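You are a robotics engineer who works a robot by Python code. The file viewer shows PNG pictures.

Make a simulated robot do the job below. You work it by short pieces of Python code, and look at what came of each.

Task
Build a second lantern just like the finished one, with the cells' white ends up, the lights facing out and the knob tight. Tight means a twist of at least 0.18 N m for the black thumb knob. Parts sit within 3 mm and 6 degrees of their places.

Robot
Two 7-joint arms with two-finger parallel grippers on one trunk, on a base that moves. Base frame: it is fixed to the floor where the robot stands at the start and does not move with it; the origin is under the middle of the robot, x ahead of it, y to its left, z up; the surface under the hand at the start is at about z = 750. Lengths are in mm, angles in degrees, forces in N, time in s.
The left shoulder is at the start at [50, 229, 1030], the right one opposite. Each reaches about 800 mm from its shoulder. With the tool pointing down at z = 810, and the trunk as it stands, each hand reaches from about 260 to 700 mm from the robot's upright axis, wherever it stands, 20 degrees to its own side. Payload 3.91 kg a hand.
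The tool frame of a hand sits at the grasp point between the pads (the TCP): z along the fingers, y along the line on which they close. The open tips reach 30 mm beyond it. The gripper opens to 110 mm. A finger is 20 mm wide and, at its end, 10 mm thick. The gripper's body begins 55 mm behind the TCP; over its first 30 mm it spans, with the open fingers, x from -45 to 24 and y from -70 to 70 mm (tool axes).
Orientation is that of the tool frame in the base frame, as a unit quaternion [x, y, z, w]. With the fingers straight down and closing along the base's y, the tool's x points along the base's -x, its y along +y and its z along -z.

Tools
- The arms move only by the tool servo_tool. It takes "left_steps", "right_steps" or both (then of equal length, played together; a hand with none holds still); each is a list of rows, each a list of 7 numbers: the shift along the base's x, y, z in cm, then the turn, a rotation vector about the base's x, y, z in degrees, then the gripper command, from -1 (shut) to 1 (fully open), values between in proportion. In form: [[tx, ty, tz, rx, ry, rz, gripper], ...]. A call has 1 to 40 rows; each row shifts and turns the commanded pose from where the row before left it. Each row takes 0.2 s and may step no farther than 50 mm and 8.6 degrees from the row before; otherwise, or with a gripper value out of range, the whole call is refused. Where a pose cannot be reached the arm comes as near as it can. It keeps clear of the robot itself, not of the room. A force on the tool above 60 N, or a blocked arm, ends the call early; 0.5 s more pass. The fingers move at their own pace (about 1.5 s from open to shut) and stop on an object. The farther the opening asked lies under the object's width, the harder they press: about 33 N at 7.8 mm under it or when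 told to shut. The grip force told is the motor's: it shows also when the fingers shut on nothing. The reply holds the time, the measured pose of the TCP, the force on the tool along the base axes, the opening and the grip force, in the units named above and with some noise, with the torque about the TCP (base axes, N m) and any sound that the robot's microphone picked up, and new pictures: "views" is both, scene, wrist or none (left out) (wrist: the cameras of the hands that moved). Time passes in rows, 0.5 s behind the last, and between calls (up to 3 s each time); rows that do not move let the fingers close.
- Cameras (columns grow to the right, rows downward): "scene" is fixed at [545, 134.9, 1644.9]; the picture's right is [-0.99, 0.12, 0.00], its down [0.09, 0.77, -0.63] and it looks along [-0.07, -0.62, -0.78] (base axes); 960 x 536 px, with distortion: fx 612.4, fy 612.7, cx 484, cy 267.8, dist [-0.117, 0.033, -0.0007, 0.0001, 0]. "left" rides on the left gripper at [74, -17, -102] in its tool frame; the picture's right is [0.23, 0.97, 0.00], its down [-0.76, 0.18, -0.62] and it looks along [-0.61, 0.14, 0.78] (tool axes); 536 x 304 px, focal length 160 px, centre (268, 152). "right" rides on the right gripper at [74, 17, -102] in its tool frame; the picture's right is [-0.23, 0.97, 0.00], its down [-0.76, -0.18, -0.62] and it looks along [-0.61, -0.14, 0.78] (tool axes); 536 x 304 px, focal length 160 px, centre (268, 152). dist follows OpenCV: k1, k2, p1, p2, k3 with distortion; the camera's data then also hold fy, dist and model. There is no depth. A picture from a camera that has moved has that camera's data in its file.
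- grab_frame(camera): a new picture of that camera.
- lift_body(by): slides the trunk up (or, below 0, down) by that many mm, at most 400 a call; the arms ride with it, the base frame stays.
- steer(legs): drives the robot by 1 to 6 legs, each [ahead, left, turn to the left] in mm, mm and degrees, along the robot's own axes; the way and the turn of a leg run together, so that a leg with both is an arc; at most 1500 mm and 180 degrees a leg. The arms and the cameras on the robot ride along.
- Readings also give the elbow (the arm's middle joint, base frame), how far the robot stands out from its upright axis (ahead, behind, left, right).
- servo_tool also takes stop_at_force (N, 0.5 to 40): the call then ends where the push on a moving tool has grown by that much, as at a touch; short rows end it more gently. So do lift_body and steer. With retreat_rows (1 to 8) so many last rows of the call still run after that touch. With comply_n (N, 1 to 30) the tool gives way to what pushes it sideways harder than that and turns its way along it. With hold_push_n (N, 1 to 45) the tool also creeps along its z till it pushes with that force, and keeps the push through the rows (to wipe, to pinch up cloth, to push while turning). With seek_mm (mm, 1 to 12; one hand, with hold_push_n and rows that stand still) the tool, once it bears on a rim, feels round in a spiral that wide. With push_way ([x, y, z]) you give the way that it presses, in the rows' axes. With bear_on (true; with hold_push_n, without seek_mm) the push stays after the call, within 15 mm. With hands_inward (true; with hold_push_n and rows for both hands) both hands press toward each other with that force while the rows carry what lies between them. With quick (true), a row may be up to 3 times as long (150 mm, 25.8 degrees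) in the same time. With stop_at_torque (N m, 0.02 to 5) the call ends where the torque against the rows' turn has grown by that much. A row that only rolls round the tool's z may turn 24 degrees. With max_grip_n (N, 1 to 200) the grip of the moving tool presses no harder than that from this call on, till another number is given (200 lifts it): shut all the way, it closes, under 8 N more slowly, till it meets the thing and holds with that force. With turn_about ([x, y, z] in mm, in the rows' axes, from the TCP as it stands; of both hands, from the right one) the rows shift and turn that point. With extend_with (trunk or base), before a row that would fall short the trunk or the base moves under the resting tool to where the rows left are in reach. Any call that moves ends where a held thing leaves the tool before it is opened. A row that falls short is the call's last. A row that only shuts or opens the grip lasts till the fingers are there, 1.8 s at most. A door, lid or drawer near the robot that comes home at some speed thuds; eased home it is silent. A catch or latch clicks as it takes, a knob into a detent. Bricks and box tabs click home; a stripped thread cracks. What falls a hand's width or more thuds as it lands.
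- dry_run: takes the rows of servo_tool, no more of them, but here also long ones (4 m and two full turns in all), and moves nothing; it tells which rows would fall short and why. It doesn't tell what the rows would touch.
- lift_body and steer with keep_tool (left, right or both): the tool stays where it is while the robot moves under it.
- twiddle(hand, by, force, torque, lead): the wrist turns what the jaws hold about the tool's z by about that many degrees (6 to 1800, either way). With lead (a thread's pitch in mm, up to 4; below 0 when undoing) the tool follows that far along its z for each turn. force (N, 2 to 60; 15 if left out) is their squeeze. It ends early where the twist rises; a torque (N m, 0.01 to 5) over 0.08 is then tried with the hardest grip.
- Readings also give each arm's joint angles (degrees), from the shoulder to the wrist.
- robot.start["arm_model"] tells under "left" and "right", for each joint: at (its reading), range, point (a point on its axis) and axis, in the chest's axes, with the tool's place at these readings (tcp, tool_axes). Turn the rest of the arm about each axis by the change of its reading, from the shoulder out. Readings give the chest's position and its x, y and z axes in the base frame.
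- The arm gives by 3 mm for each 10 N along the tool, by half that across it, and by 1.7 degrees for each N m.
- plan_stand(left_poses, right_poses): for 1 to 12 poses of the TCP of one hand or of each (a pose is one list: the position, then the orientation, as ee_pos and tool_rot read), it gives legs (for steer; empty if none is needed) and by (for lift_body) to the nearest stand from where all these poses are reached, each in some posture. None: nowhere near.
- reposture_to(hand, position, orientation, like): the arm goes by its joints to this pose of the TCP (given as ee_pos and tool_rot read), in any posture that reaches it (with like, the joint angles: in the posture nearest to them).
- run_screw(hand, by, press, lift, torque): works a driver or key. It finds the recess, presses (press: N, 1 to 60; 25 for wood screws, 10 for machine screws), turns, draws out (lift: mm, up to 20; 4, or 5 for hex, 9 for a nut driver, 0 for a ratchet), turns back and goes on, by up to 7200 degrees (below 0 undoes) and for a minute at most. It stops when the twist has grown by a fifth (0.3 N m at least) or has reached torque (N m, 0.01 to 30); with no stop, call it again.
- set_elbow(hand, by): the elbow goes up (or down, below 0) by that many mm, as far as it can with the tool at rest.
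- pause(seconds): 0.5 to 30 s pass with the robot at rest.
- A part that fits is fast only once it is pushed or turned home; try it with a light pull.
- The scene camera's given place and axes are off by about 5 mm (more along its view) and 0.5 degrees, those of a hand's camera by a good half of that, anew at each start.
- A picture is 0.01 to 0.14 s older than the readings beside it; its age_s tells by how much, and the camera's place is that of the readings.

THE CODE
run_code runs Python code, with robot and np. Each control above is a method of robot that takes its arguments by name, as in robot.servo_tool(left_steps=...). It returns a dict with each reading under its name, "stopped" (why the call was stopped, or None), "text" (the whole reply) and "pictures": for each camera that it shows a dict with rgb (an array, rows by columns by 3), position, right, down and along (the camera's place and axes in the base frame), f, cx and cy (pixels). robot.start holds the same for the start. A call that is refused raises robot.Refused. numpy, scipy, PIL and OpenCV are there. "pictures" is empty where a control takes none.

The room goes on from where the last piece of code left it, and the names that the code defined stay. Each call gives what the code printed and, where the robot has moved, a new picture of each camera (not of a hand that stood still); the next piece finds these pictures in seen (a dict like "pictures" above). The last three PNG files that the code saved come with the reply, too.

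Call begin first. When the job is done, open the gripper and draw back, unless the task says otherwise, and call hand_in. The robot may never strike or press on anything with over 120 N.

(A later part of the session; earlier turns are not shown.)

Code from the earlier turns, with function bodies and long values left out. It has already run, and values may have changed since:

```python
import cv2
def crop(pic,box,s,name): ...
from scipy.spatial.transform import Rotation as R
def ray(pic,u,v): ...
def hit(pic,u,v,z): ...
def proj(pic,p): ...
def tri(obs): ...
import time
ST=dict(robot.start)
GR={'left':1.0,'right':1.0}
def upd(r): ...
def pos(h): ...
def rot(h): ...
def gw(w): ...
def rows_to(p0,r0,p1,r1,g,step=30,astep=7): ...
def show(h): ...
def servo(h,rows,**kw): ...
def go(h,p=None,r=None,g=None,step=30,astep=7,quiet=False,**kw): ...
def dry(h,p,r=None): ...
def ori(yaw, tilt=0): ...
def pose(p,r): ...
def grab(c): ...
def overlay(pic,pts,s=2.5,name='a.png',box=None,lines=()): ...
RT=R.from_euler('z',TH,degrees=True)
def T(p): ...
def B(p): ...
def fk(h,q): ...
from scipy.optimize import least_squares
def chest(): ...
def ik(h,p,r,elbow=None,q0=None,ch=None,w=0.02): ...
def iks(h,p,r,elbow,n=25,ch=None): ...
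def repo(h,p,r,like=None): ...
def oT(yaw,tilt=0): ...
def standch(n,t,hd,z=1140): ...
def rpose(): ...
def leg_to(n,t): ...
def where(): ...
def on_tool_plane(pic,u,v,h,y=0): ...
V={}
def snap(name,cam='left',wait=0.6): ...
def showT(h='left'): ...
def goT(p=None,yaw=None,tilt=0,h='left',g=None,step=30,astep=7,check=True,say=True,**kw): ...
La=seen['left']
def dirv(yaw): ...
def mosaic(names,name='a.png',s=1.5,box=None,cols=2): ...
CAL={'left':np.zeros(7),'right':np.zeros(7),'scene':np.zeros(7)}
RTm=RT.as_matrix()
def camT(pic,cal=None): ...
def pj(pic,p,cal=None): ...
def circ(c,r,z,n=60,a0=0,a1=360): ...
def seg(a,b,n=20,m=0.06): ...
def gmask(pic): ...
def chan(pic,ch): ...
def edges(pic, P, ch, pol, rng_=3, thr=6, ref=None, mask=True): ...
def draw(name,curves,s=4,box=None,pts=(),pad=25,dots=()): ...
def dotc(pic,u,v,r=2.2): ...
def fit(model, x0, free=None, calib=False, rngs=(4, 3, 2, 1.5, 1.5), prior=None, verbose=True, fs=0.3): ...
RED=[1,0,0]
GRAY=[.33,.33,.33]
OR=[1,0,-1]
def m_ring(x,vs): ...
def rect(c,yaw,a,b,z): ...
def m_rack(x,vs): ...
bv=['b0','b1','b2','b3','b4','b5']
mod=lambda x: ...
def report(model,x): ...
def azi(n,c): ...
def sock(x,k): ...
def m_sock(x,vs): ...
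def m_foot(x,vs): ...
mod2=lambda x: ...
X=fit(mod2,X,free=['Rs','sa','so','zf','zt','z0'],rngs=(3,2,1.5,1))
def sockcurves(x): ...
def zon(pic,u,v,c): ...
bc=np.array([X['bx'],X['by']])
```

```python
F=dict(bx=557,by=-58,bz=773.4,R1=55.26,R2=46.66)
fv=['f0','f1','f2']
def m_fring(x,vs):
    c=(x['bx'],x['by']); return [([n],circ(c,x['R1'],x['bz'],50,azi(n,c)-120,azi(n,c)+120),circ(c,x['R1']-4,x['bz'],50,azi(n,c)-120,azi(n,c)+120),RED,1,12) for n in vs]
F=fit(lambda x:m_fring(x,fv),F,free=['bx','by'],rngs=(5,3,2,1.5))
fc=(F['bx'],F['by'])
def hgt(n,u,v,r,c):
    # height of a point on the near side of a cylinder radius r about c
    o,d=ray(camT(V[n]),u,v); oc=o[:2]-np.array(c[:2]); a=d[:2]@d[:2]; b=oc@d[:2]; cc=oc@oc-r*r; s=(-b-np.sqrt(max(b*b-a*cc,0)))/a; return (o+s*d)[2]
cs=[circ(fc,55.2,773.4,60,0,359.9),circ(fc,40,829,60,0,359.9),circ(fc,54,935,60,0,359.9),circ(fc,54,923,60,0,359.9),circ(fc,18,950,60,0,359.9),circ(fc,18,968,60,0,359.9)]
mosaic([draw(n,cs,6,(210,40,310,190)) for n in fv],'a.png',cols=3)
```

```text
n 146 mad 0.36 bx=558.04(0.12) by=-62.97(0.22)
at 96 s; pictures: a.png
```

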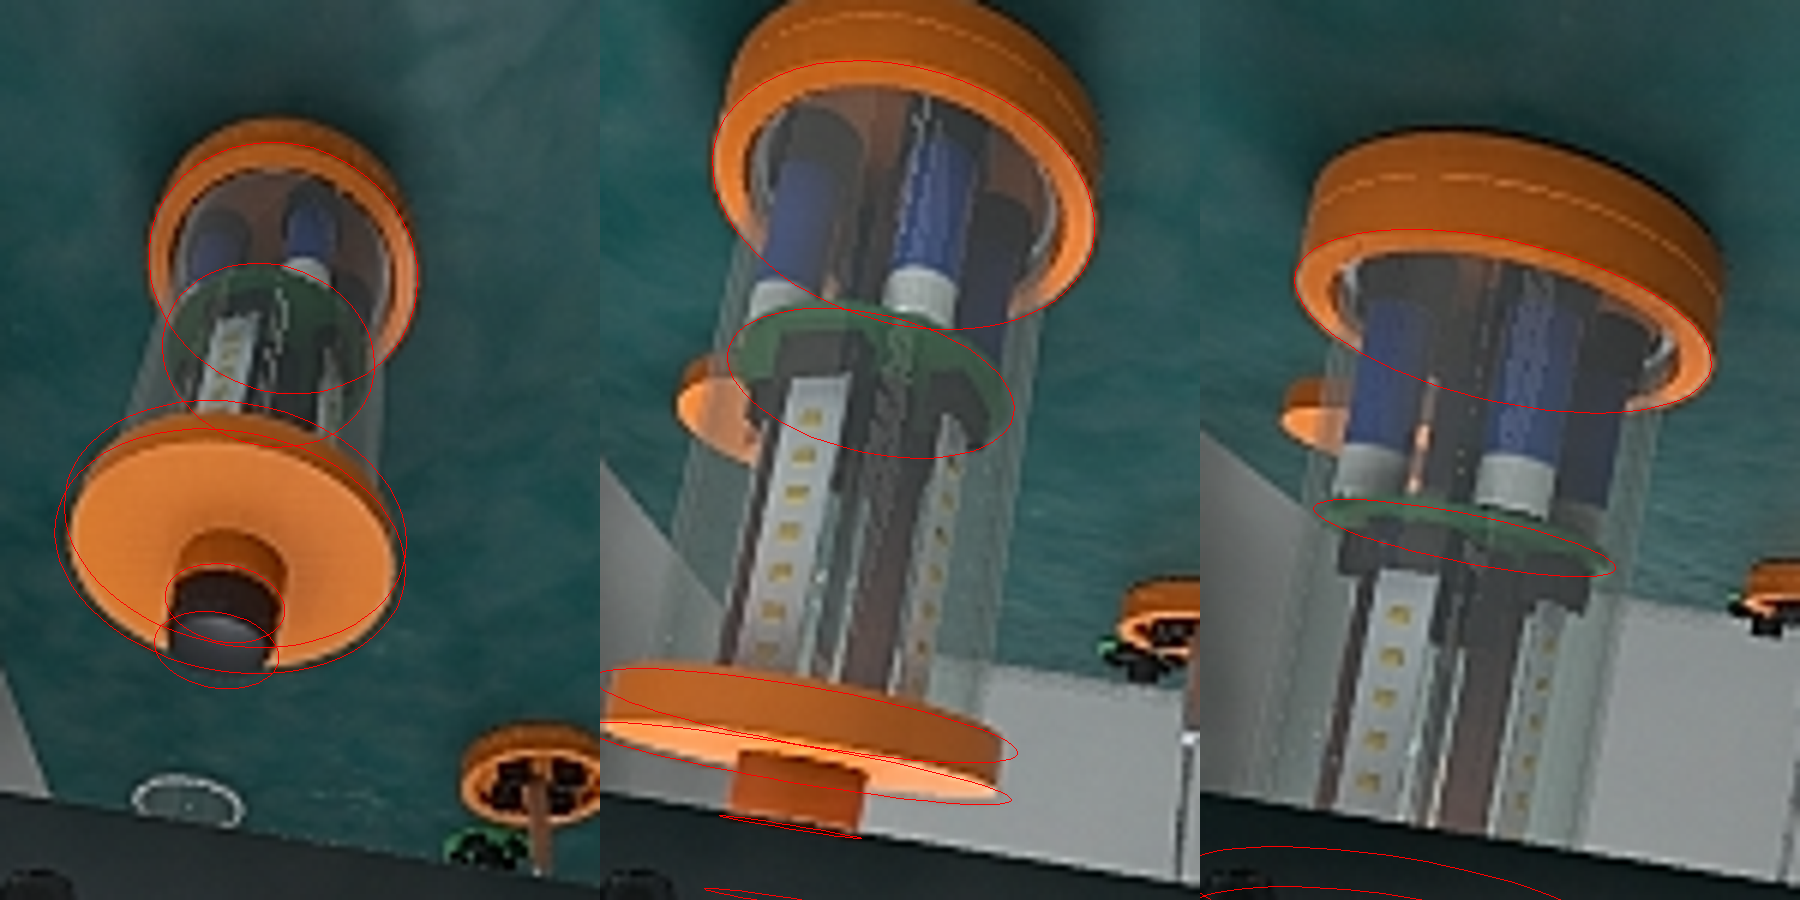

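```python
def m_flid(x,v0='f0',v1='f1'):
    c=(x['lx'],x['ly']); a0=azi(v0,c); a1=azi(v1,c)
    return [([v0],circ(c,x['lr'],x['lz1'],60),circ(c,x['lr']-3,x['lz1'],60),RED,1,12),
            ([v1],circ(c,x['lr'],x['lz1'],30,a1-70,a1+70),circ(c,x['lr'],x['lz1']+2,30,a1-70,a1+70),RED,1,12),
            ([v0,v1],circ(c,x['lr'],x['lz0'],30,a1-65,a1+65),circ(c,x['lr'],x['lz0']+3,30,a1-65,a1+65),OR,1,12),
            ([v0],circ(c,x['kr'],x['kz0'],16,a0-70,a0+70),circ(c,x['kr'],x['kz0']+3,16,a0-70,a0+70),OR,-1,12),
            ([v0],circ(c,x['kr'],x['kz1'],16,a0-70,a0+70),circ(c,x['kr'],x['kz1']+3,16,a0-70,a0+70),GRAY,1,5),
            ([v0],circ(c,x['kr'],x['kz1'],16,a0+110,a0+250),circ(c,x['kr']-3,x['kz1'],16,a0+110,a0+250),GRAY,0,5)]
FL=fit(m_flid,dict(lx=fc[0],ly=fc[1],lr=51,lz0=922,lz1=935,kr=16,kz0=952,kz1=967),rngs=(2.5,2,1.5))
draw('f0',[f[1] for f in m_flid(FL)],8).save('b.png')
RC=np.array([X['rx'],X['ry'],0]); ru=dirv(X['ryaw']); rw=dirv(X['ryaw']+90)
for i in range(1,5):
    d=np.array([X['c%dx'%i],X['c%dy'%i],0])-RC; print(i,d@ru,d@rw)
def stripc(x,i,z,b=0,a=0): return RC+(x['a%d'%i]+a+x['la%d'%i]*(z-800)/100)*ru+(x['b%d'%i]+b+x['lb%d'%i]*(z-800)/100)*rw+[0,0,z]
def m_strip(x,vs):
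    out=[]
    for i in range(1,5):
        for s in (-1,1):
            out.append((vs,seg(stripc(x,i,776,s*x['hw']),stripc(x,i,x['top'],s*x['hw']),16),seg(stripc(x,i,776),stripc(x,i,x['top']),16),GRAY,1,12))
        out.append((vs,seg(stripc(x,i,x['top'],-x['hw'],1),stripc(x,i,x['top'],x['hw'],1),6,.2),seg(stripc(x,i,x['top']-3,-x['hw']),stripc(x,i,x['top']-3,x['hw']),6,.2),GRAY,1,12))
    return out
XS=dict(hw=8,top=840)
for i in range(1,5): XS.update({'a%d'%i:32,'b%d'%i:-78+52*(i-1),'la%d'%i:0,'lb%d'%i:0})
mosaic([draw(n,[f[1] for f in m_strip(XS,[])],4,pad=12) for n in ('r0','r1','r3','r4','f2','f0')],'a.png',cols=3)
```

```text
n 191 mad 0.12 lx=558.06(0.04) ly=-65.27(0.08) lr=50.53(0.05) lz0=920.36(0.04) lz1=933.19(0.04) kr=14.51(0.07) kz0=946.43(0.15) kz1=965.10(0.09)
1 -24.862419281620287 -77.5605613873579
2 -24.523607735964312 -25.348473811232495
3 -24.561270053342348 26.553189085556575
4 -24.792991911474505 78.52462299474358
at 96 s; pictures: b.png, a.png
```

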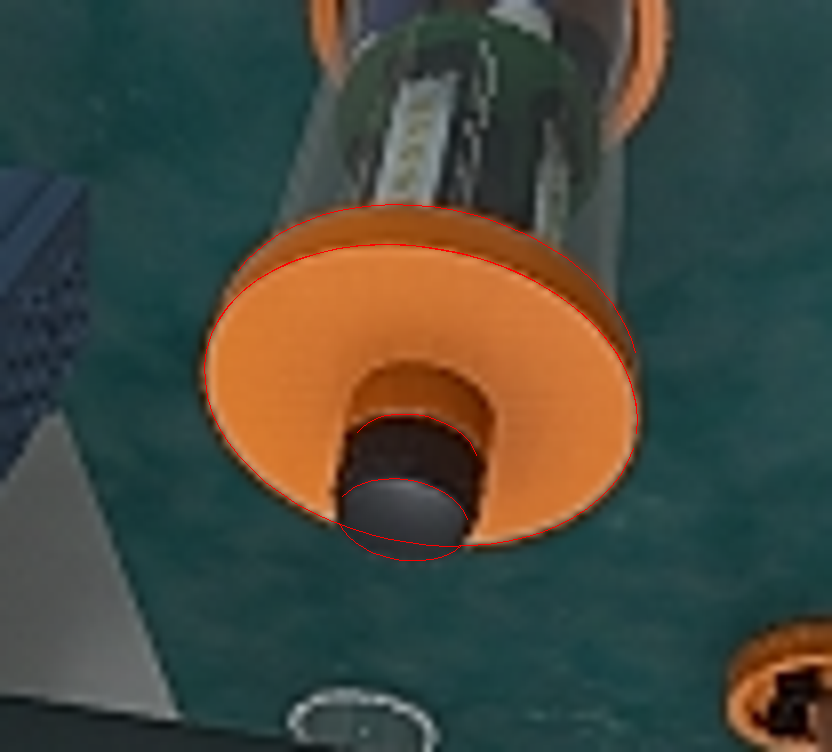

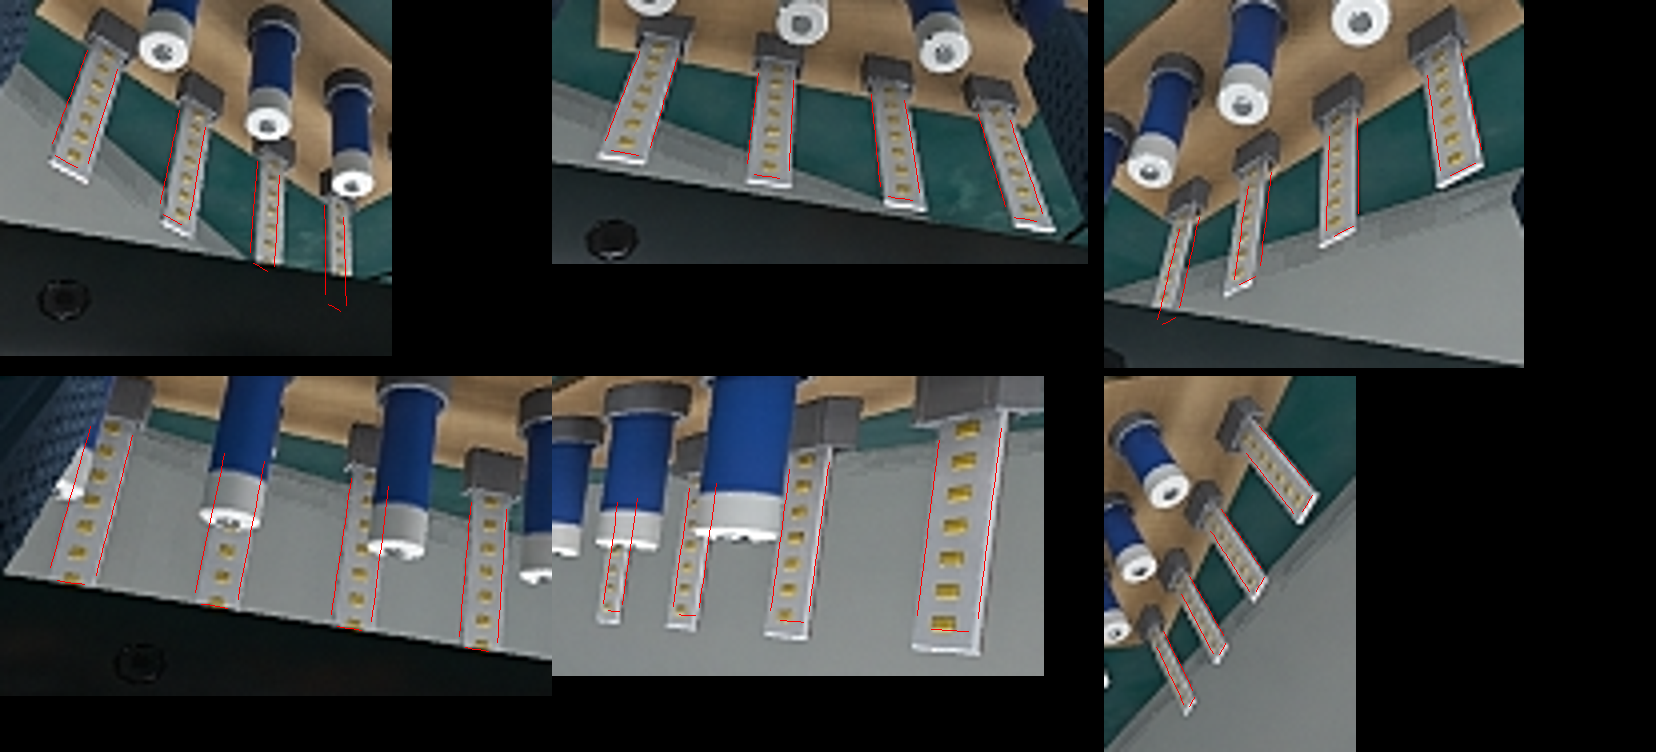

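```python
def tpos(h='left'): return T(pos(h))
def trot(h='left'): return RT.inv()*rot(h)
def meas(h='left',n=3):
    ps=[];qs=[]
    for i in range(n):
        upd(robot.pause(seconds=0.5)); ps.append(tpos(h)); qs.append(trot(h).as_quat())
    return np.mean(ps,0),R.from_quat(qs).mean()
def fine(p,r,h='left',tol=0.3,atol=0.2,it=5,say=True):
    p=np.array(p,float)
    for i in range(it+1):
        pm,rm=meas(h,2); d=p-pm; rv=(r*rm.inv()).as_rotvec(degrees=True)
        if (np.linalg.norm(d)<tol and np.linalg.norm(rv)<atol) or i==it: break
        o=servo(h,[[*(B(d)/10).tolist(),*B(rv).tolist(),GR[h]]])
        if o['stopped']: raise Exception(o['stopped'])
    if say: print('fine it',i,'err',d,rv)
    return pm,rm
def tcp_for(point,yaw,tilt,zc,xc=0): return np.array(point,float)-ori(yaw,tilt).apply([xc,0,zc])
TI=42; ZC=19
goT([610,70,960],-100,35)
goT([640,60,1060],-80,20)
goT([760,-10,1000],-30,30,g=gw(36))
cp=lambda i:np.array([X['c%dx'%i],X['c%dy'%i],805.])
pg=tcp_for(cp(4),-10,TI,ZC)
goT(pg+[0,0,50],-10,TI); fine(pg+[0,0,50],ori(-10,TI)); snap('c4a')
def tool_pts(pic,pts): return T(pic['rot'].apply(pts)+pic['tcp'])
def fingers(pic):
    w=pic['w']/2; return [tool_pts(pic,[[-10,s*w,-20],[-10,s*w,30],[10,s*w,30],[10,s*w,-20]]) for s in (1,-1)]
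draw('c4a',fingers(V['c4a'])+[circ(cp(4),9,820.8,30,0,359.9)],6,(190,40,350,190)).save('a.png')
```

```text
left T [610.43  70.41 961.9 ] yaw -100.0 tilt 34.6 roll 0.1 F [ 0.22 -0.03 -0.8 ] M [-0.01 -0.03 -0.01] w 109.8 gf 0.0 el [ 331.  147. 1129.] q [  96.  114.  -97.   82.  122.  -95. -101.] 
left T [ 642.35   61.57 1059.3 ] yaw -79.8 tilt 20.4 roll 0.2 F [ 0.1 -0.6  0.1] M [ 0.02  0.02 -0.04] w 109.8 gf 0.0 el [ 345.  143. 1146.] q [  91.  111.  -73.   89.  109. -101.  -68.] 
left T [ 758.6   -15.33 1002.1 ] yaw -30.2 tilt 30.1 roll -0.4 F [-0.06 -0.44  0.6 ] M [ 0.   -0.01  0.  ] w 36.5 gf 0.0 el [ 392.  129. 1144.] q [ 85. 102. -81.  95.  96. -64.  -9.] 
left T [806.33 -24.26 866.7 ] yaw -9.9 tilt 41.9 roll 0.1 F [-0.29  0.22 -0.1 ] M [ 0.02 -0.03 -0.01] w 36.5 gf 0.1 el [ 434.  109. 1137.] q [ 72.  94. -98.  93.  62. -27.  39.] 
fine it 5 err [1.21 0.34 0.37] [-0.23 -0.34  0.14]
at 112 s; pictures: scene, left, a.png
```

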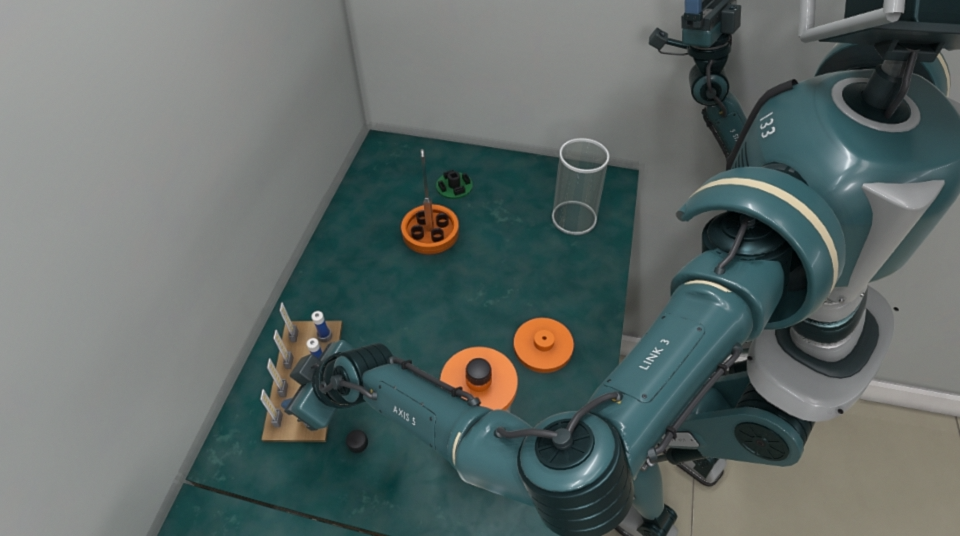

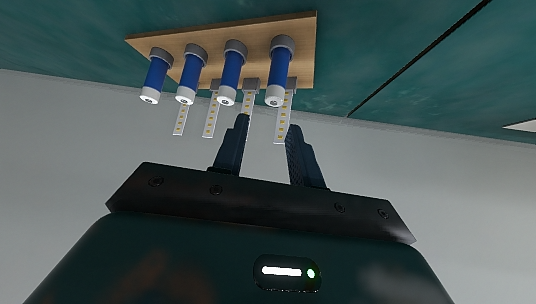

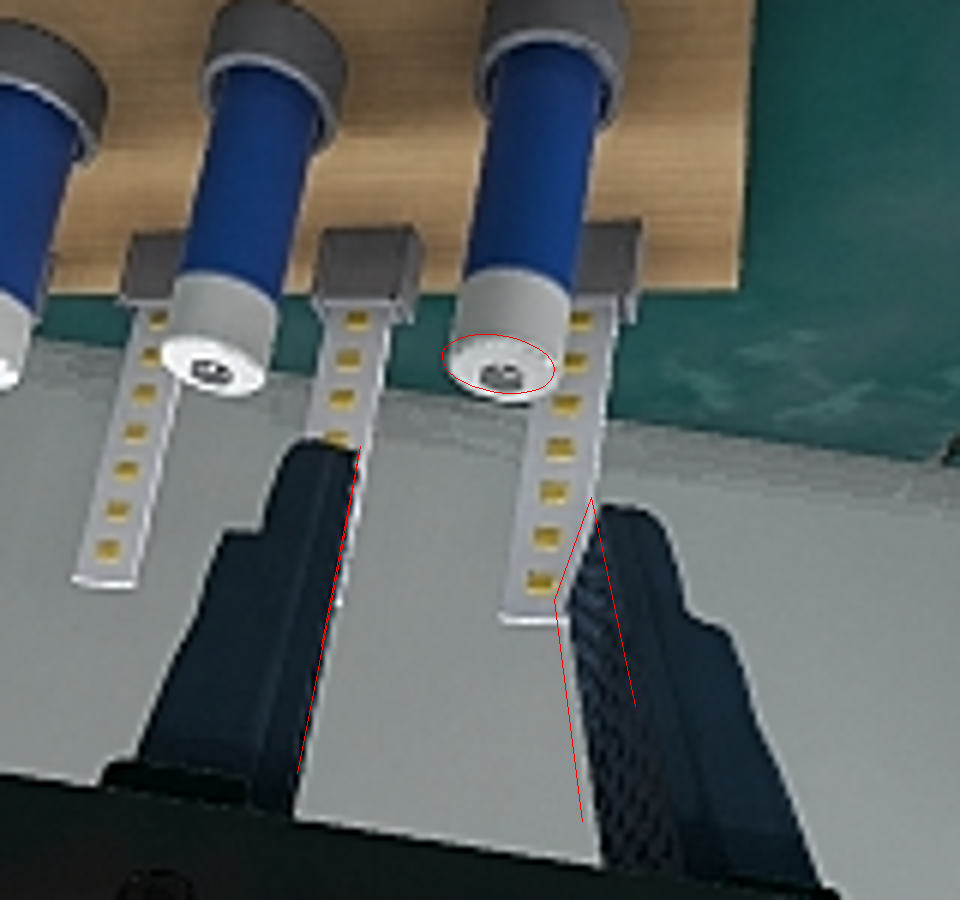

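```python
def step(d,rv=(0,0,0),h='left',n=1,**kw):
    return servo(h,[[*(B(np.array(d,float))/10/n).tolist(),*B(np.array(rv,float)/n).tolist(),GR[h]]]*n,**kw)
p0,r0=meas(n=2)
for i in range(4):
    upd(robot.pause(seconds=0.5)); print('rest',tpos()-p0,(trot()*r0.inv()).as_rotvec(degrees=True))
for d in ([0,0,0],[0,0,0],[.5,0,0],[.5,0,0],[.5,0,0],[-.5,0,0],[-.5,0,0],[-.5,0,0],[0,.5,0],[0,.5,0],[0,-.5,0],[0,-.5,0],[0,0,.5],[0,0,.5],[0,0,-.5],[0,0,-.5]):
    step(d); a=tpos()-p0; p,r=meas(n=2); print(d,a,p-p0,(r*r0.inv()).as_rotvec(degrees=True),np.round(ST['left_elbow']),ST['chest position'])
```

```text
rest [0. 0. 0.] [-0.  0. -0.]
rest [0. 0. 0.] [-0.  0. -0.]
rest [0. 0. 0.] [-0.  0. -0.]
rest [0. 0. 0.] [-0.  0. -0.]
[0, 0, 0] [0. 0. 0.] [0. 0. 0.] [0. 0. 0.] [ 447.  -36. 1139.] [7.8, -356.7, 1138.1]
[0, 0, 0] [0. 0. 0.] [0. 0. 0.] [0. 0. 0.] [ 447.  -36. 1139.] [7.8, -356.7, 1138.1]
[0.5, 0, 0] [1.67 0.37 1.5 ] [1.8  0.31 1.65] [0. 0. 0.] [ 444.  -40. 1136.] [7.8, -356.7, 1138.1]
[0.5, 0, 0] [1.8  0.31 1.6 ] [1.78 0.36 1.6 ] [0. 0. 0.] [ 444.  -40. 1136.] [7.8, -356.7, 1138.1]
[0.5, 0, 0] [1.76 0.41 1.6 ] [1.76 0.41 1.6 ] [0. 0. 0.] [ 444.  -40. 1136.] [7.8, -356.7, 1138.1]
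[-0.5, 0, 0] [1.8  0.31 1.6 ] [1.76 0.41 1.6 ] [0. 0. 0.] [ 444.  -40. 1136.] [7.8, -356.7, 1138.1]
[-0.5, 0, 0] [0.86 1.78 1.9 ] [0.89 1.69 2.05] [0. 0. 0.] [ 441.  -35. 1141.] [7.8, -356.7, 1138.1]
[-0.5, 0, 0] [0.86 1.78 2.  ] [0.89 1.69 2.  ] [0. 0. 0.] [ 441.  -35. 1141.] [7.8, -356.7, 1138.1]
[0, 0.5, 0] [0.89 1.69 2.  ] [0.89 1.69 2.  ] [0. 0. 0.] [ 441.  -35. 1141.] [7.8, -356.7, 1138.1]
[0, 0.5, 0] [0.41 0.04 2.5 ] [0.34 0.23 2.4 ] [0. 0. 0.] [ 444.  -35. 1139.] [7.8, -356.7, 1138.1]
[0, -0.5, 0] [0.34 0.23 2.4 ] [0.38 0.13 2.4 ] [0. 0. 0.] [ 444.  -35. 1139.] [7.8, -356.7, 1138.1]
[0, -0.5, 0] [0.17 1.33 2.3 ] [0.24 1.14 2.4 ] [0. 0. 0.] [ 443.  -37. 1138.] [7.8, -356.7, 1138.1]
[0, 0, 0.5] [0.24 1.14 2.4 ] [0.2  1.24 2.4 ] [0. 0. 0.] [ 443.  -37. 1138.] [7.8, -356.7, 1138.1]
[0, 0, 0.5] [1.14 1.88 3.4 ] [1.14 1.88 3.55] [0. 0. 0.] [ 443.  -37. 1138.] [7.8, -356.7, 1138.1]
[0, 0, -0.5] [1.14 1.88 3.5 ] [1.14 1.88 3.5 ] [0. 0. 0.] [ 443.  -37. 1138.] [7.8, -356.7, 1138.1]
[0, 0, -0.5] [1.73 0.5  3.1 ] [1.75 0.45 3.05] [0. 0. 0.] [ 443.  -37. 1138.] [7.8, -356.7, 1138.1]
at 136 s; pictures: scene
```

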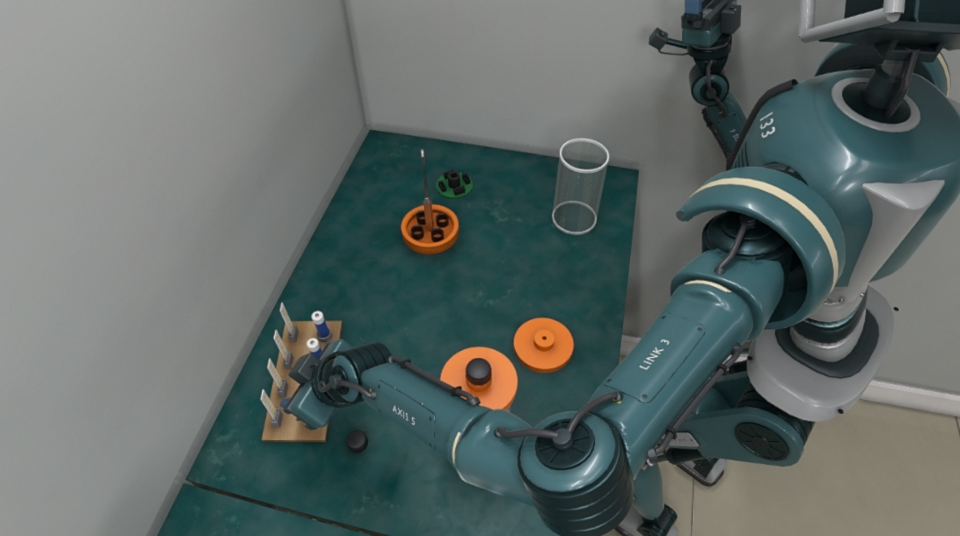

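```python
for n,p in V.items():
    Ri=p['rot'].inv(); print(n,Ri.apply(p['position']-p['tcp']),np.round(Ri.apply(p['along'])*1000),np.round(Ri.apply(p['right'])*1000))
c0=None
for d in ([0,0,0],[.5,0,0],[.5,0,0],[.5,0,0],[-.5,0,0],[-.5,0,0],[-.5,0,0],[0,1,0],[0,1,0],[0,-2,0],[0,0,2],[0,0,-2]):
    step(d); p=snap('tmp'); c=T(p['position']); g=cv2.cvtColor(p['rgb'],cv2.COLOR_RGB2GRAY)[20:110,130:320].astype(np.float32)
    if c0 is None: c0=c;g0=g;t0=tpos();a0=p['along']
    W=np.eye(2,3,dtype=np.float32); cc,W=cv2.findTransformECC(g0,g,W,cv2.MOTION_TRANSLATION,(3,100,1e-6),None,3)
    print(d,'cam',c-c0,'tcp',tpos()-t0,'px',W[:,2],(p['along']-a0)*1000)
```

```text
b0 [  72.94  -17.55 -102.41] [-607.  143.  781.] [227. 974.  -2.]
b1 [  73.13  -19.54 -101.46] [-604.  144.  784.] [228. 974.  -3.]
b2 [  73.34  -17.21 -103.1 ] [-605.  144.  783.] [228. 974.  -3.]
b3 [  73.82  -18.36 -104.25] [-606.  138.  784.] [225. 974.   1.]
b4 [  73.58  -16.84 -101.33] [-607.  141.  782.] [226. 974.   0.]
b5 [  71.49  -17.12 -101.75] [-605.  142.  783.] [228. 974.  -1.]
r0 [  74.83  -17.59 -103.65] [-606.  139.  783.] [227. 974.   3.]
r1 [  73.98  -19.2  -101.25] [-608.  143.  781.] [227. 974.  -1.]
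r2 [  75.08  -18.04 -101.6 ] [-608.  142.  781.] [229. 973.   1.]
r3 [  74.63  -19.09 -103.34] [-607.  142.  782.] [229. 974.   0.]
r4 [  71.99  -17.93 -102.29] [-606.  142.  783.] [228. 974.   0.]
f0 [  72.29  -15.44 -101.85] [-608.  139.  782.] [226. 974.   2.]
f1 [  74.04  -16.84 -100.79] [-607.  142.  782.] [226. 974.  -2.]
f2 [  72.81  -17.33 -102.99] [-605.  142.  783.] [227. 974.  -1.]
c4a [  73.76  -17.58 -104.41] [-607.  146.  781.] [230. 973.  -3.]
[0, 0, 0] cam [0. 0. 0.] tcp [0. 0. 0.] px [0. 0.] [0. 0. 0.]
[0.5, 0, 0] cam [1.46 1.57 0.3 ] tcp [-0.51  0.25  0.6 ] px [-0.38 -0.56] [-0.7 -1.1 -1.5]
[0.5, 0, 0] cam [1.46 1.57 0.3 ] tcp [-0.51  0.25  0.6 ] px [-0.33 -0.6 ] [-0.7 -1.1 -1.5]
[0.5, 0, 0] cam [1.85 1.39 0.1 ] tcp [-0.6 -0.1 -0.4] px [ 0.49 -0.61] [-0.9 -1.6 -1.2]
[-0.5, 0, 0] cam [1.85 1.39 0.1 ] tcp [-0.6 -0.1 -0.4] px [ 0.5  -0.57] [-0.9 -1.7 -1.2]
[-0.5, 0, 0] cam [0.69 0.45 0.  ] tcp [-0.45  0.37 -2.  ] px [-0.17  0.89] [-1.1 -2.3 -1.3]
[-0.5, 0, 0] cam [-1.13  1.72 -1.  ] tcp [-2.35 -1.46 -2.1 ] px [0.21 1.5 ] [-0.7 -1.3 -1.1]
[0, 1, 0] cam [-0.41  2.08 -2.3 ] tcp [-1.66  0.8  -2.3 ] px [-0.67  1.59] [-0.7 -0.6 -2.3]
[0, 1, 0] cam [-1.31  3.14 -0.9 ] tcp [-2.14  1.26 -1.3 ] px [-1.52  1.59] [-0.5 -1.1 -1. ]
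[0, -2, 0] cam [-1.26 -0.34 -1.  ] tcp [-1.7  -0.59 -1.9 ] px [0.85 1.6 ] [-1.  -2.4 -0.6]
[0, 0, 2] cam [-0.81  1.41  1.8 ] tcp [-0.15 -0.79  0.5 ] px [ 0.42 -0.47] [-0.8 -1.9 -0.3]
[0, 0, -2] cam [-0.68  1.35 -2.1 ] tcp [-1.5   0.64 -1.7 ] px [0.06 1.23] [-1.4 -2.6 -2. ]
at 149 s; pictures: scene
```

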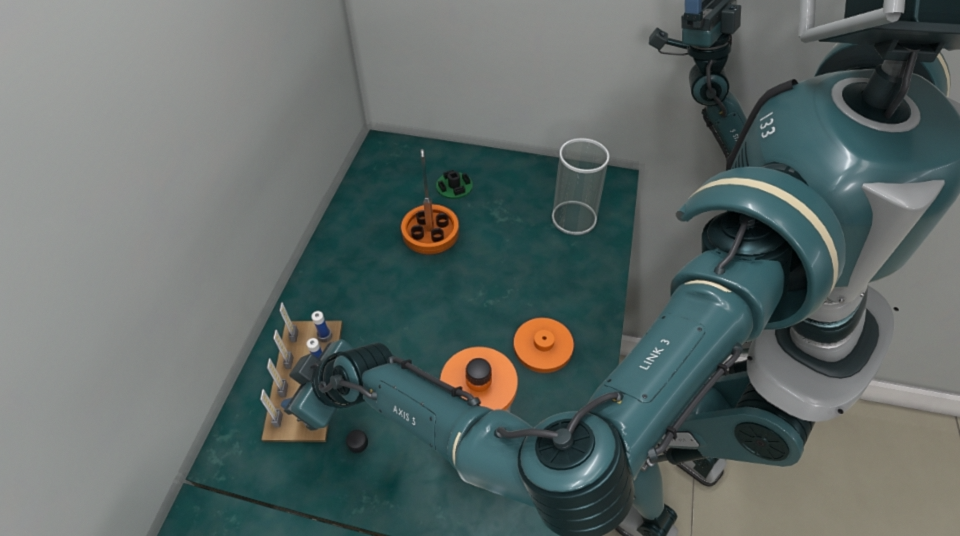

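```python
def camT(pic,cal=None,dp=None):
    cal=CAL[pic.get('cam','scene')] if cal is None else cal
    dp=pic.get('dp',np.zeros(3)) if dp is None else dp
    if '_M' not in pic:
        M=np.stack([pic['right'],pic['down'],pic['along']],1); U,_,Vt=np.linalg.svd(M); pic['_M']=RTm.T@U@Vt
    M=pic['_M']; o=RTm.T@pic['position']+M@cal[:3]+dp; M=M@R.from_rotvec(np.radians(cal[3:6])).as_matrix()
    q=dict(pic); q.update(position=o,right=M[:,0],down=M[:,1],along=M[:,2],f=pic['f']+cal[6],cx=pic['cx']-0.5,cy=pic['cy']-0.5)
    return q
def fit(model,x0,free=None,calib=False,rngs=(4,3,2,1.5,1.5),prior=None,verbose=True,fs=0.3,pv=(),sp=0.65,wt=0.6):
    x=dict(x0); keys=list(x.keys() if free is None else free); prior=prior or {}; pv=list(pv); nk=len(keys); nc=7 if calib else 0
    for rg in rngs:
        obs=[]
        for fi,f in enumerate(model(x)):
            vs,Pc,ref,ch,pol,thr=f[:6]
            for n in vs:
                e=edges(V[n],Pc,ch,pol,rg,thr,ref,mask=(len(f)<7 or f[6]))
                if len(e): obs.append((fi,n,e))
        def res(v):
            xx=dict(x); xx.update(zip(keys,v[:nk])); m=model(xx); cal=v[nk:nk+7] if calib else None
            dps=dict(zip(pv,v[nk+nc:].reshape(-1,3)))
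            cams={n:camT(V[n],cal if V[n]['cam']=='left' else None,dps.get(n)) for n in {o[1] for o in obs}}
            r=[((np.atleast_2d(proj(cams[n],m[fi][1][e[:,0].astype(int)]))-e[:,1:3])*e[:,3:5]).sum(1) for fi,n,e in obs]
            r=np.concatenate(r); c=max(fs,rg/5); res.r=r
            r=[np.sign(r)*c*np.sqrt(np.log1p((r/c)**2))]
            r.append(np.array([(xx[k]-x0[k])/s*wt for k,s in prior.items()]))
            if calib: r.append(cal/np.array([3,3,3,.4,.4,.4,.05])*wt)
            r.append(v[nk+nc:]/sp*wt)
            return np.concatenate(r)
        v0=np.array([x[k] for k in keys]+(list(CAL['left']) if calib else [])+[a for n in pv for a in V[n].get('dp',np.zeros(3))],float)
        s=least_squares(lambda d:res(v0+d),np.zeros(len(v0)),x_scale=1.0,max_nfev=25); sx=v0+s.x; res(sx)
        x.update(zip(keys,sx[:nk]))
        if calib: CAL['left']=sx[nk:nk+7].copy()
        for n,d in zip(pv,sx[nk+nc:].reshape(-1,3)): V[n]['dp']=d.copy()
    r=res.r; sd=1.48*np.median(np.abs(r))
    try: sig=np.sqrt(np.diag(np.linalg.inv(s.jac.T@s.jac)))*wt
    except Exception: sig=np.full(len(v0),np.nan)
    if verbose:
        print('n',len(r),'mad %.2f'%sd,' '.join('%s=%.2f(%.2f)'%(k,x[k],sig[i]) for i,k in enumerate(keys)))
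        if calib: print('cal',CAL['left'],sig[nk:nk+7])
        if pv: print('dp',{n:np.round(V[n]['dp'],1).tolist() for n in pv})
    fit.obs=obs
    return x
def m_rack2(x,vs,cells=(1,2,3,4)):
    out=[]
    k=rect((x['rx'],x['ry']),x['ryaw'],x['ra'],x['rb'],x['rz']); k2=rect((x['rx'],x['ry']),x['ryaw'],x['ra']-3,x['rb']-3,x['rz'])
    for i,n in zip(range(4),(20,40,20,40)):
        v2=[v for v in vs if not(i==2 and v in('r3','f0','f1','f2','c4a'))]
        out.append((v2,seg(k[i],k[(i+1)%4],n),seg(k2[i],k2[(i+1)%4],n),RED,1,15))
    for i in cells:
        c=(x['c%dx'%i],x['c%dy'%i]); out.append(([v for v in vs if v not in('r4','f2','f1')],circ(c,x['cr'],x['cz'],24),circ(c,x['cr']-2,x['cz'],24),GRAY,1,15))
        for v in vs:
            a=azi(v,c); c3=np.array([*c,0])
            for s in (-1,1):
                p=c3+x['cr2']*dirv(a+s*87); out.append(([v],seg(p+[0,0,775],p+[0,0,806],8),seg(c3+[0,0,775],c3+[0,0,806],8),[-1,0,1],1,20))
    return out
X['cr2']=9
rv=['r0','r1','r2','r3','r4','b0','c4a','f0','f2']
t0=time.time()
mod=lambda x:m_ring(x,bv+['f0'])+m_rack2(x,rv)+m_sock(x,bv)+m_foot(x,bv[1:])
X=fit(mod,X,calib=True,rngs=(2,1.5,1.2),pv=sorted(set(bv+rv)))
print(time.time()-t0)
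draw('c4a',fingers(V['c4a'])+[f[1] for f in m_rack2(X,['c4a'])],6,(130,0,350,190)).save('a.png')
```

```text
n 3310 mad 0.14 bx=746.67(0.33) by=-451.49(0.35) bz=773.52(0.81) R1=55.04(0.12) R2=46.90(0.12) rx=862.00(0.33) ry=-96.11(0.35) ryaw=13.92(0.08) ra=49.96(0.11) rb=109.63(0.20) rz=757.12(0.75) cr=8.97(0.05) cz=820.55(0.75) c1x=856.26(0.31) c1y=-177.65(0.34) c2x=843.88(0.31) c2y=-127.18(0.33) c3x=831.49(0.31) c3y=-76.77(0.34) c4x=819.02(0.32) c4y=-26.25(0.35) Rs=27.94(0.10) sa=46.88(0.19) so=12.03(0.08) zf=761.65(0.84) zt=777.04(0.83) z0=751.91(0.83) cr2=8.82(0.05)
cal [ 0.14 -1.31  0.58  0.08  0.03 -0.12 -0.  ] [0.37 0.7  0.53 0.05 0.05 0.05 0.05]
dp {'b0': [-0.7, -0.1, -0.2], 'b1': [0.8, 0.4, 0.8], 'b2': [-0.1, -0.8, -0.2], 'b3': [-0.2, 0.4, -1.0], 'b4': [-0.2, -0.2, 0.1], 'b5': [-0.2, 0.6, 0.3], 'c4a': [0.1, -0.5, -0.9], 'f0': [0.3, -0.2, 0.4], 'f2': [-0.7, -0.6, -0.2], 'r0': [0.6, 0.2, -0.4], 'r1': [-0.6, -0.1, 0.4], 'r2': [0.6, 0.7, 0.8], 'r3': [1.2, 0.5, 0.1], 'r4': [-0.8, -0.4, -0.1]}
55.33670473098755
at 149 s; pictures: a.png
```

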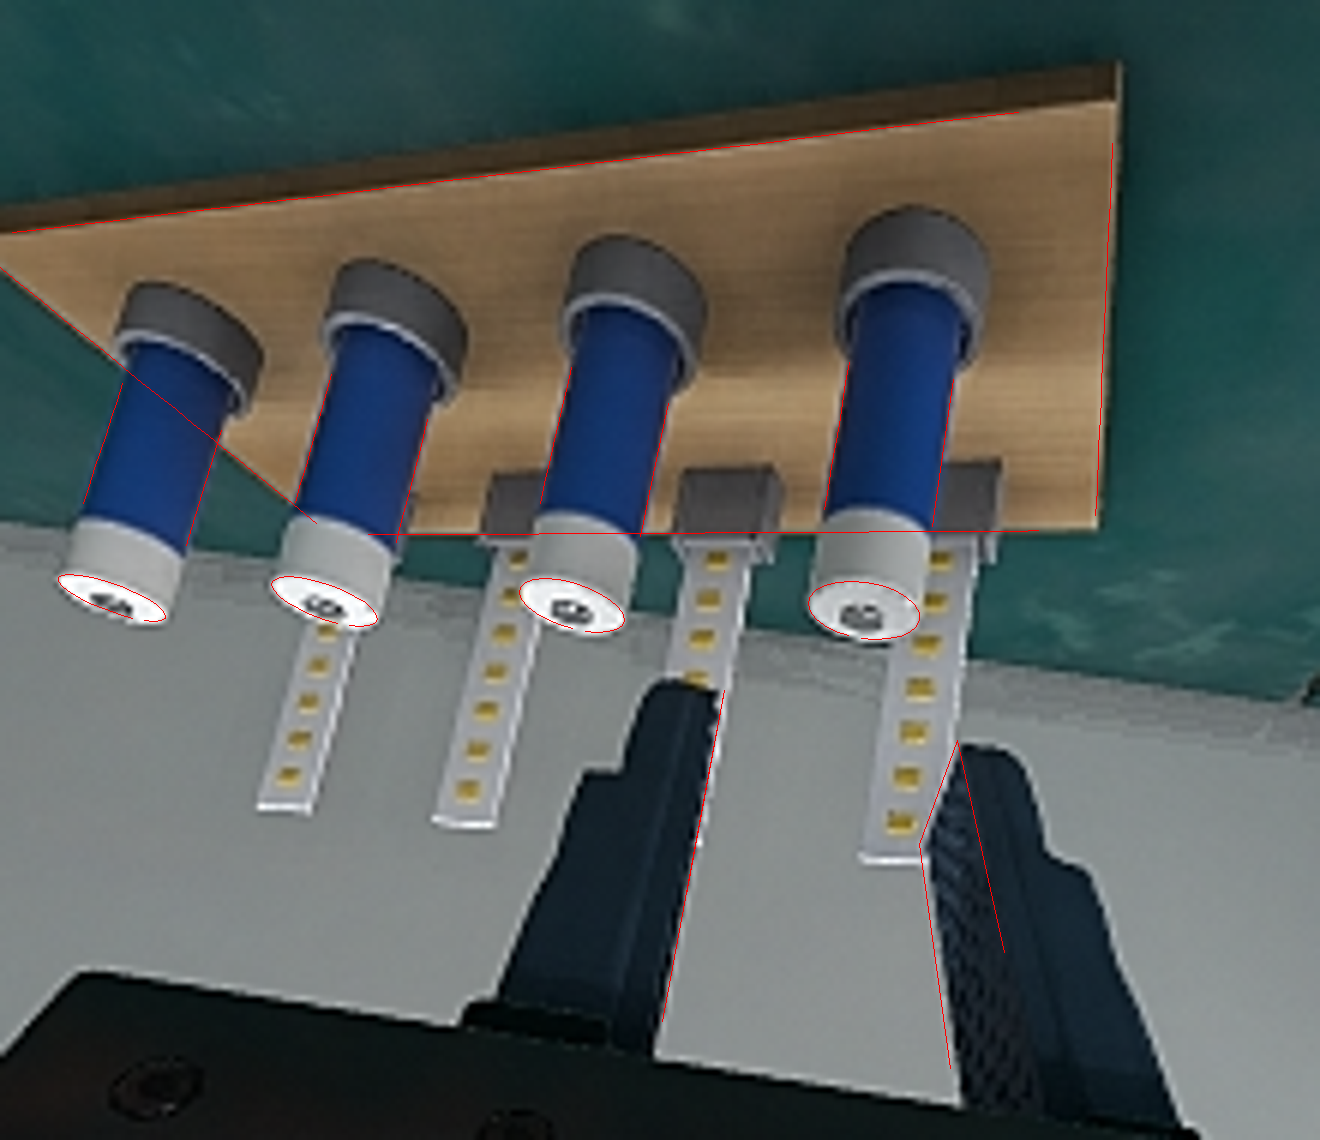

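```python
ks=[n for n in V if n!='tmp']
MP=np.mean([V[n]['rot'].inv().apply(V[n]['position']-V[n]['tcp']) for n in ks],0)
MR=R.from_quat([(V[n]['rot'].inv()*R.from_matrix(RTm@(camT(V[n]) and V[n]['_M']))).as_quat() for n in ks]).mean()
MP=(MP+[74,-17,-102])/2; print(MP,MR.as_matrix().T)
def toolpose(n):
    p=V[n]; camT(p); r=R.from_matrix(p['_M'])*MR.inv(); return RTm.T@p['position']+p.get('dp',0)-r.apply(MP),r
def loc(n,model,x,rngs=(3,1.5,1.2),verbose=False):
    fit(model,x,free=[],pv=[n],sp=1.5,rngs=rngs,verbose=verbose); return toolpose(n)
def vs(target,r,model,x,name='tmp',tol=0.45,atol=0.3,it=5,axes=(1,1,1),h='left'):
    for i in range(it+1):
        snap(name); p,rr=loc(name,lambda x:model(x,[name]),x); d=(np.array(target)-p)*axes; rv=(r*rr.inv()).as_rotvec(degrees=True)
        print('  vs',d,rv,'dp',V[name]['dp'])
        if (np.linalg.norm(d)<tol and np.linalg.norm(rv)<atol) or i==it: break
        o=step(d,rv if np.linalg.norm(rv)>atol*0.7 else (0,0,0),h)
        if o['stopped']: raise Exception(o['stopped'])
    return p,rr
CELLS=[1,2,3,4]
mr=lambda x,v:m_rack2(x,v,CELLS)
pg=tcp_for(cp(4),-10,TI,ZC)
goT(pg,-10,TI,step=10,stop_at_force=6)
vs(pg,ori(-10,TI),mr,X,'c4b')
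draw('c4b',fingers(V['c4b'])+[f[1] for f in mr(X,['c4b'])],5,(110,40,350,190)).save('a.png')
```

```text
[  73.72  -17.36 -102.22] [[ 0.23  0.97 -0.  ]
 [-0.76  0.18 -0.62]
 [-0.61  0.14  0.78]]
left T [806.15 -24.64 818.8 ] yaw -10.1 tilt 42.3 roll -0.1 F [ 0.17 -0.79  1.3 ] M [ 0.01 -0.02  0.01] w 36.5 gf 0.1 el [ 452.  100. 1126.] q [  67.   89. -101.   88.   51.  -19.   52.] 
  vs [1.75 1.43 0.22] [ 0.18  0.39 -0.04] dp [ 0.02 -0.65  0.18]
  vs [-1.09  0.84 -0.08] [-0.28 -0.25  0.02] dp [-0.61  0.65  0.79]
  vs [-1.   -0.2   0.22] [ 0.23 -0.14 -0.  ] dp [ 0.02 -0.91  1.02]
  vs [ 0.49 -1.16 -0.77] [0.09 0.5  0.12] dp [-0.39 -0.03  0.44]
  vs [ 0.01  1.1  -0.12] [-0.28 -0.17 -0.01] dp [-0.66 -0.34 -1.03]
  vs [-0.24 -0.07  0.25] [ 0.21 -0.06  0.11] dp [-0.78 -0.5   0.62]
at 157 s; pictures: scene, left, a.png
```

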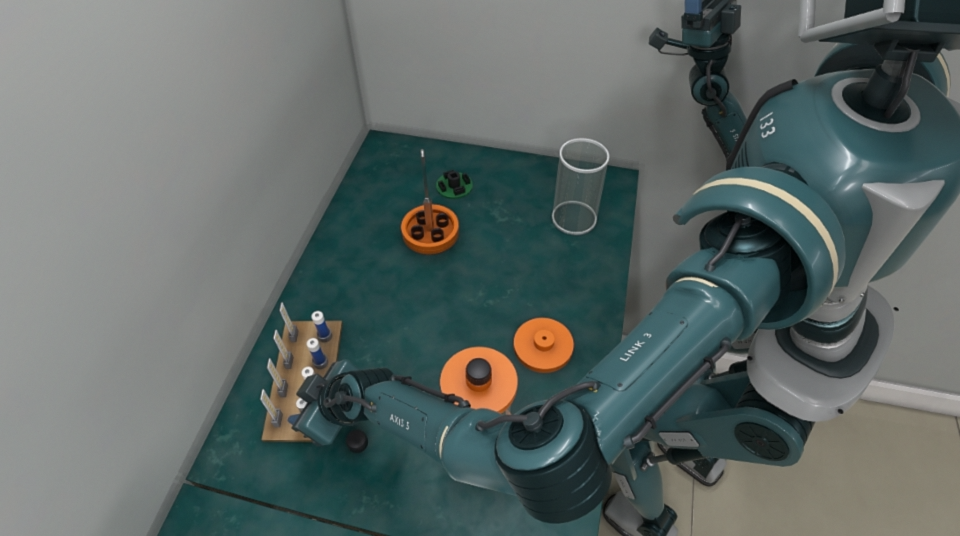

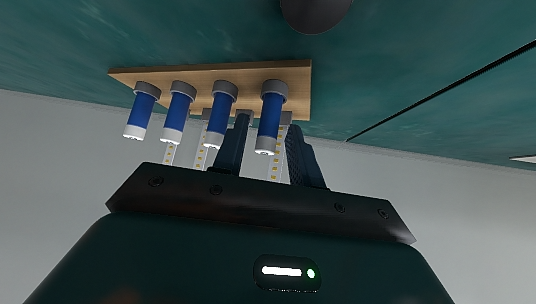

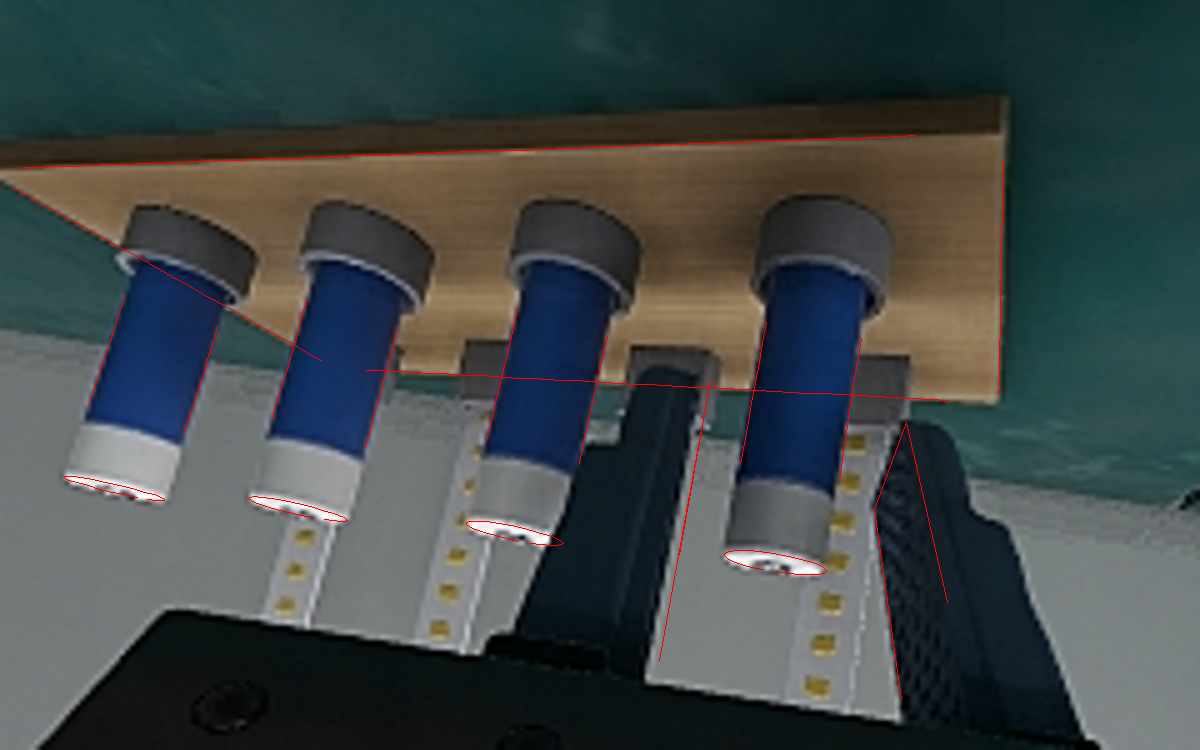

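```python
def grip(w,h='left',n=2,**kw):
    GR[h]=gw(w) if w>0 else -1.0
    o=servo(h,[[0,0,0,0,0,0,GR[h]]]*n,**kw); showT(h); return o
grip(0,n=3,max_grip_n=30)
snap('c4c'); p,r=loc('c4c',lambda x:m_rack2(x,['c4c'],[1,2,3]),X); print(p-pg)
CELLS=[1,2,3]
print('cell bottom in tool',r.inv().apply(np.array([X['c4x'],X['c4y'],X['rz']])-p))
step([0,0,25],n=5,stop_at_force=10); showT()
step([0,0,45],n=3); showT()
snap('c4d')
# held cylinder, in a frame that rides on the tool: origin at nominal bottom centre, z up the cell
def hf(n,tilt,zc,below):
    p,r=toolpose(n); Rh=r*ori(0,tilt).inv(); return p+r.apply([0,0,zc])-Rh.apply([0,0,below]),Rh
def held_cell(x,n):
    o,Rh=hf(n,TI,ZC,805-757.1); Rc=Rh*R.from_rotvec(np.radians([x['rx'],x['ry'],0])); 
    return o+Rh.apply([x['dx'],x['dy'],x['dz']]),Rc
def m_held(x,n):
    o,Rc=held_cell(x,n); cam=Rc.inv().apply(camT(V[n])['position']-o); a=np.degrees(np.arctan2(cam[1],cam[0])); W=lambda P:o+Rc.apply(P); out=[]; r=8.85
    for s in (-1,1):
        p=r*dirv(a+s*86.3); out.append(([n],W(seg(p,p+[0,0,34],14)),W(seg([0,0,0],[0,0,34],14)),[-0.5,-0.7,1],1,10,False))
    out.append(([n],W(circ((0,0),r,0,16,a-70,a+70)),W(circ((0,0),r,3,16,a-70,a+70)),[-0.5,-0.7,1],1,10,False))
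    out.append(([n],W(circ((0,0),r,x['band'],12,a-55,a+55)),W(circ((0,0),r,x['band']+3,12,a-55,a+55)),RED,1,15,False))
    out.append(([n],W(circ((0,0),r,63.4,12,a-55,a+55)),W(circ((0,0),r,66,12,a-55,a+55)),RED,1,10,False))
    return out
H0=dict(dx=0,dy=0,dz=0,rx=0,ry=0,band=51.5)
H=fit(lambda x:m_held(x,'c4d'),H0,prior=dict(dx=1,dz=1,ry=1),rngs=(3,2,1.5))
draw('c4d',[f[1] for f in m_held(H,'c4d')],8,(225,60,325,175)).save('a.png')
```

```text
left T [807.45 -22.6  819.1 ] yaw -9.9 tilt 41.8 roll -0.2 F [-0.76 -0.26  1.3 ] M [ 0.03 -0.04 -0.02] w 16.6 gf 33.1 el [ 455.   99. 1125.] q [  67.   89. -100.   88.   54.  -20.   49.] 
[ 0.26 -0.04 -0.2 ]
cell bottom in tool [32.09  0.25 54.27]
left T [807.38 -22.09 844.3 ] yaw -9.9 tilt 41.8 roll -0.2 F [ 0.1  -0.28  0.  ] M [0.03 0.02 0.  ] w 16.6 gf 32.3 el [ 441.  105. 1132.] q [ 68.  92. -98.  90.  60. -23.  43.] 
left T [807.57 -22.66 891.1 ] yaw -9.8 tilt 42.0 roll -0.3 F [ 0.16 -0.16 -0.3 ] M [-0.01  0.06  0.02] w 16.6 gf 33.0 el [ 424.  114. 1141.] q [ 71.  96. -92.  94.  66. -30.  35.] 
n 66 mad 0.17 dx=0.97(0.53) dy=0.21(0.20) dz=0.65(0.39) rx=0.11(0.51) ry=-0.34(0.86) band=50.53(0.28)
at 162 s; pictures: scene, left, a.png
```

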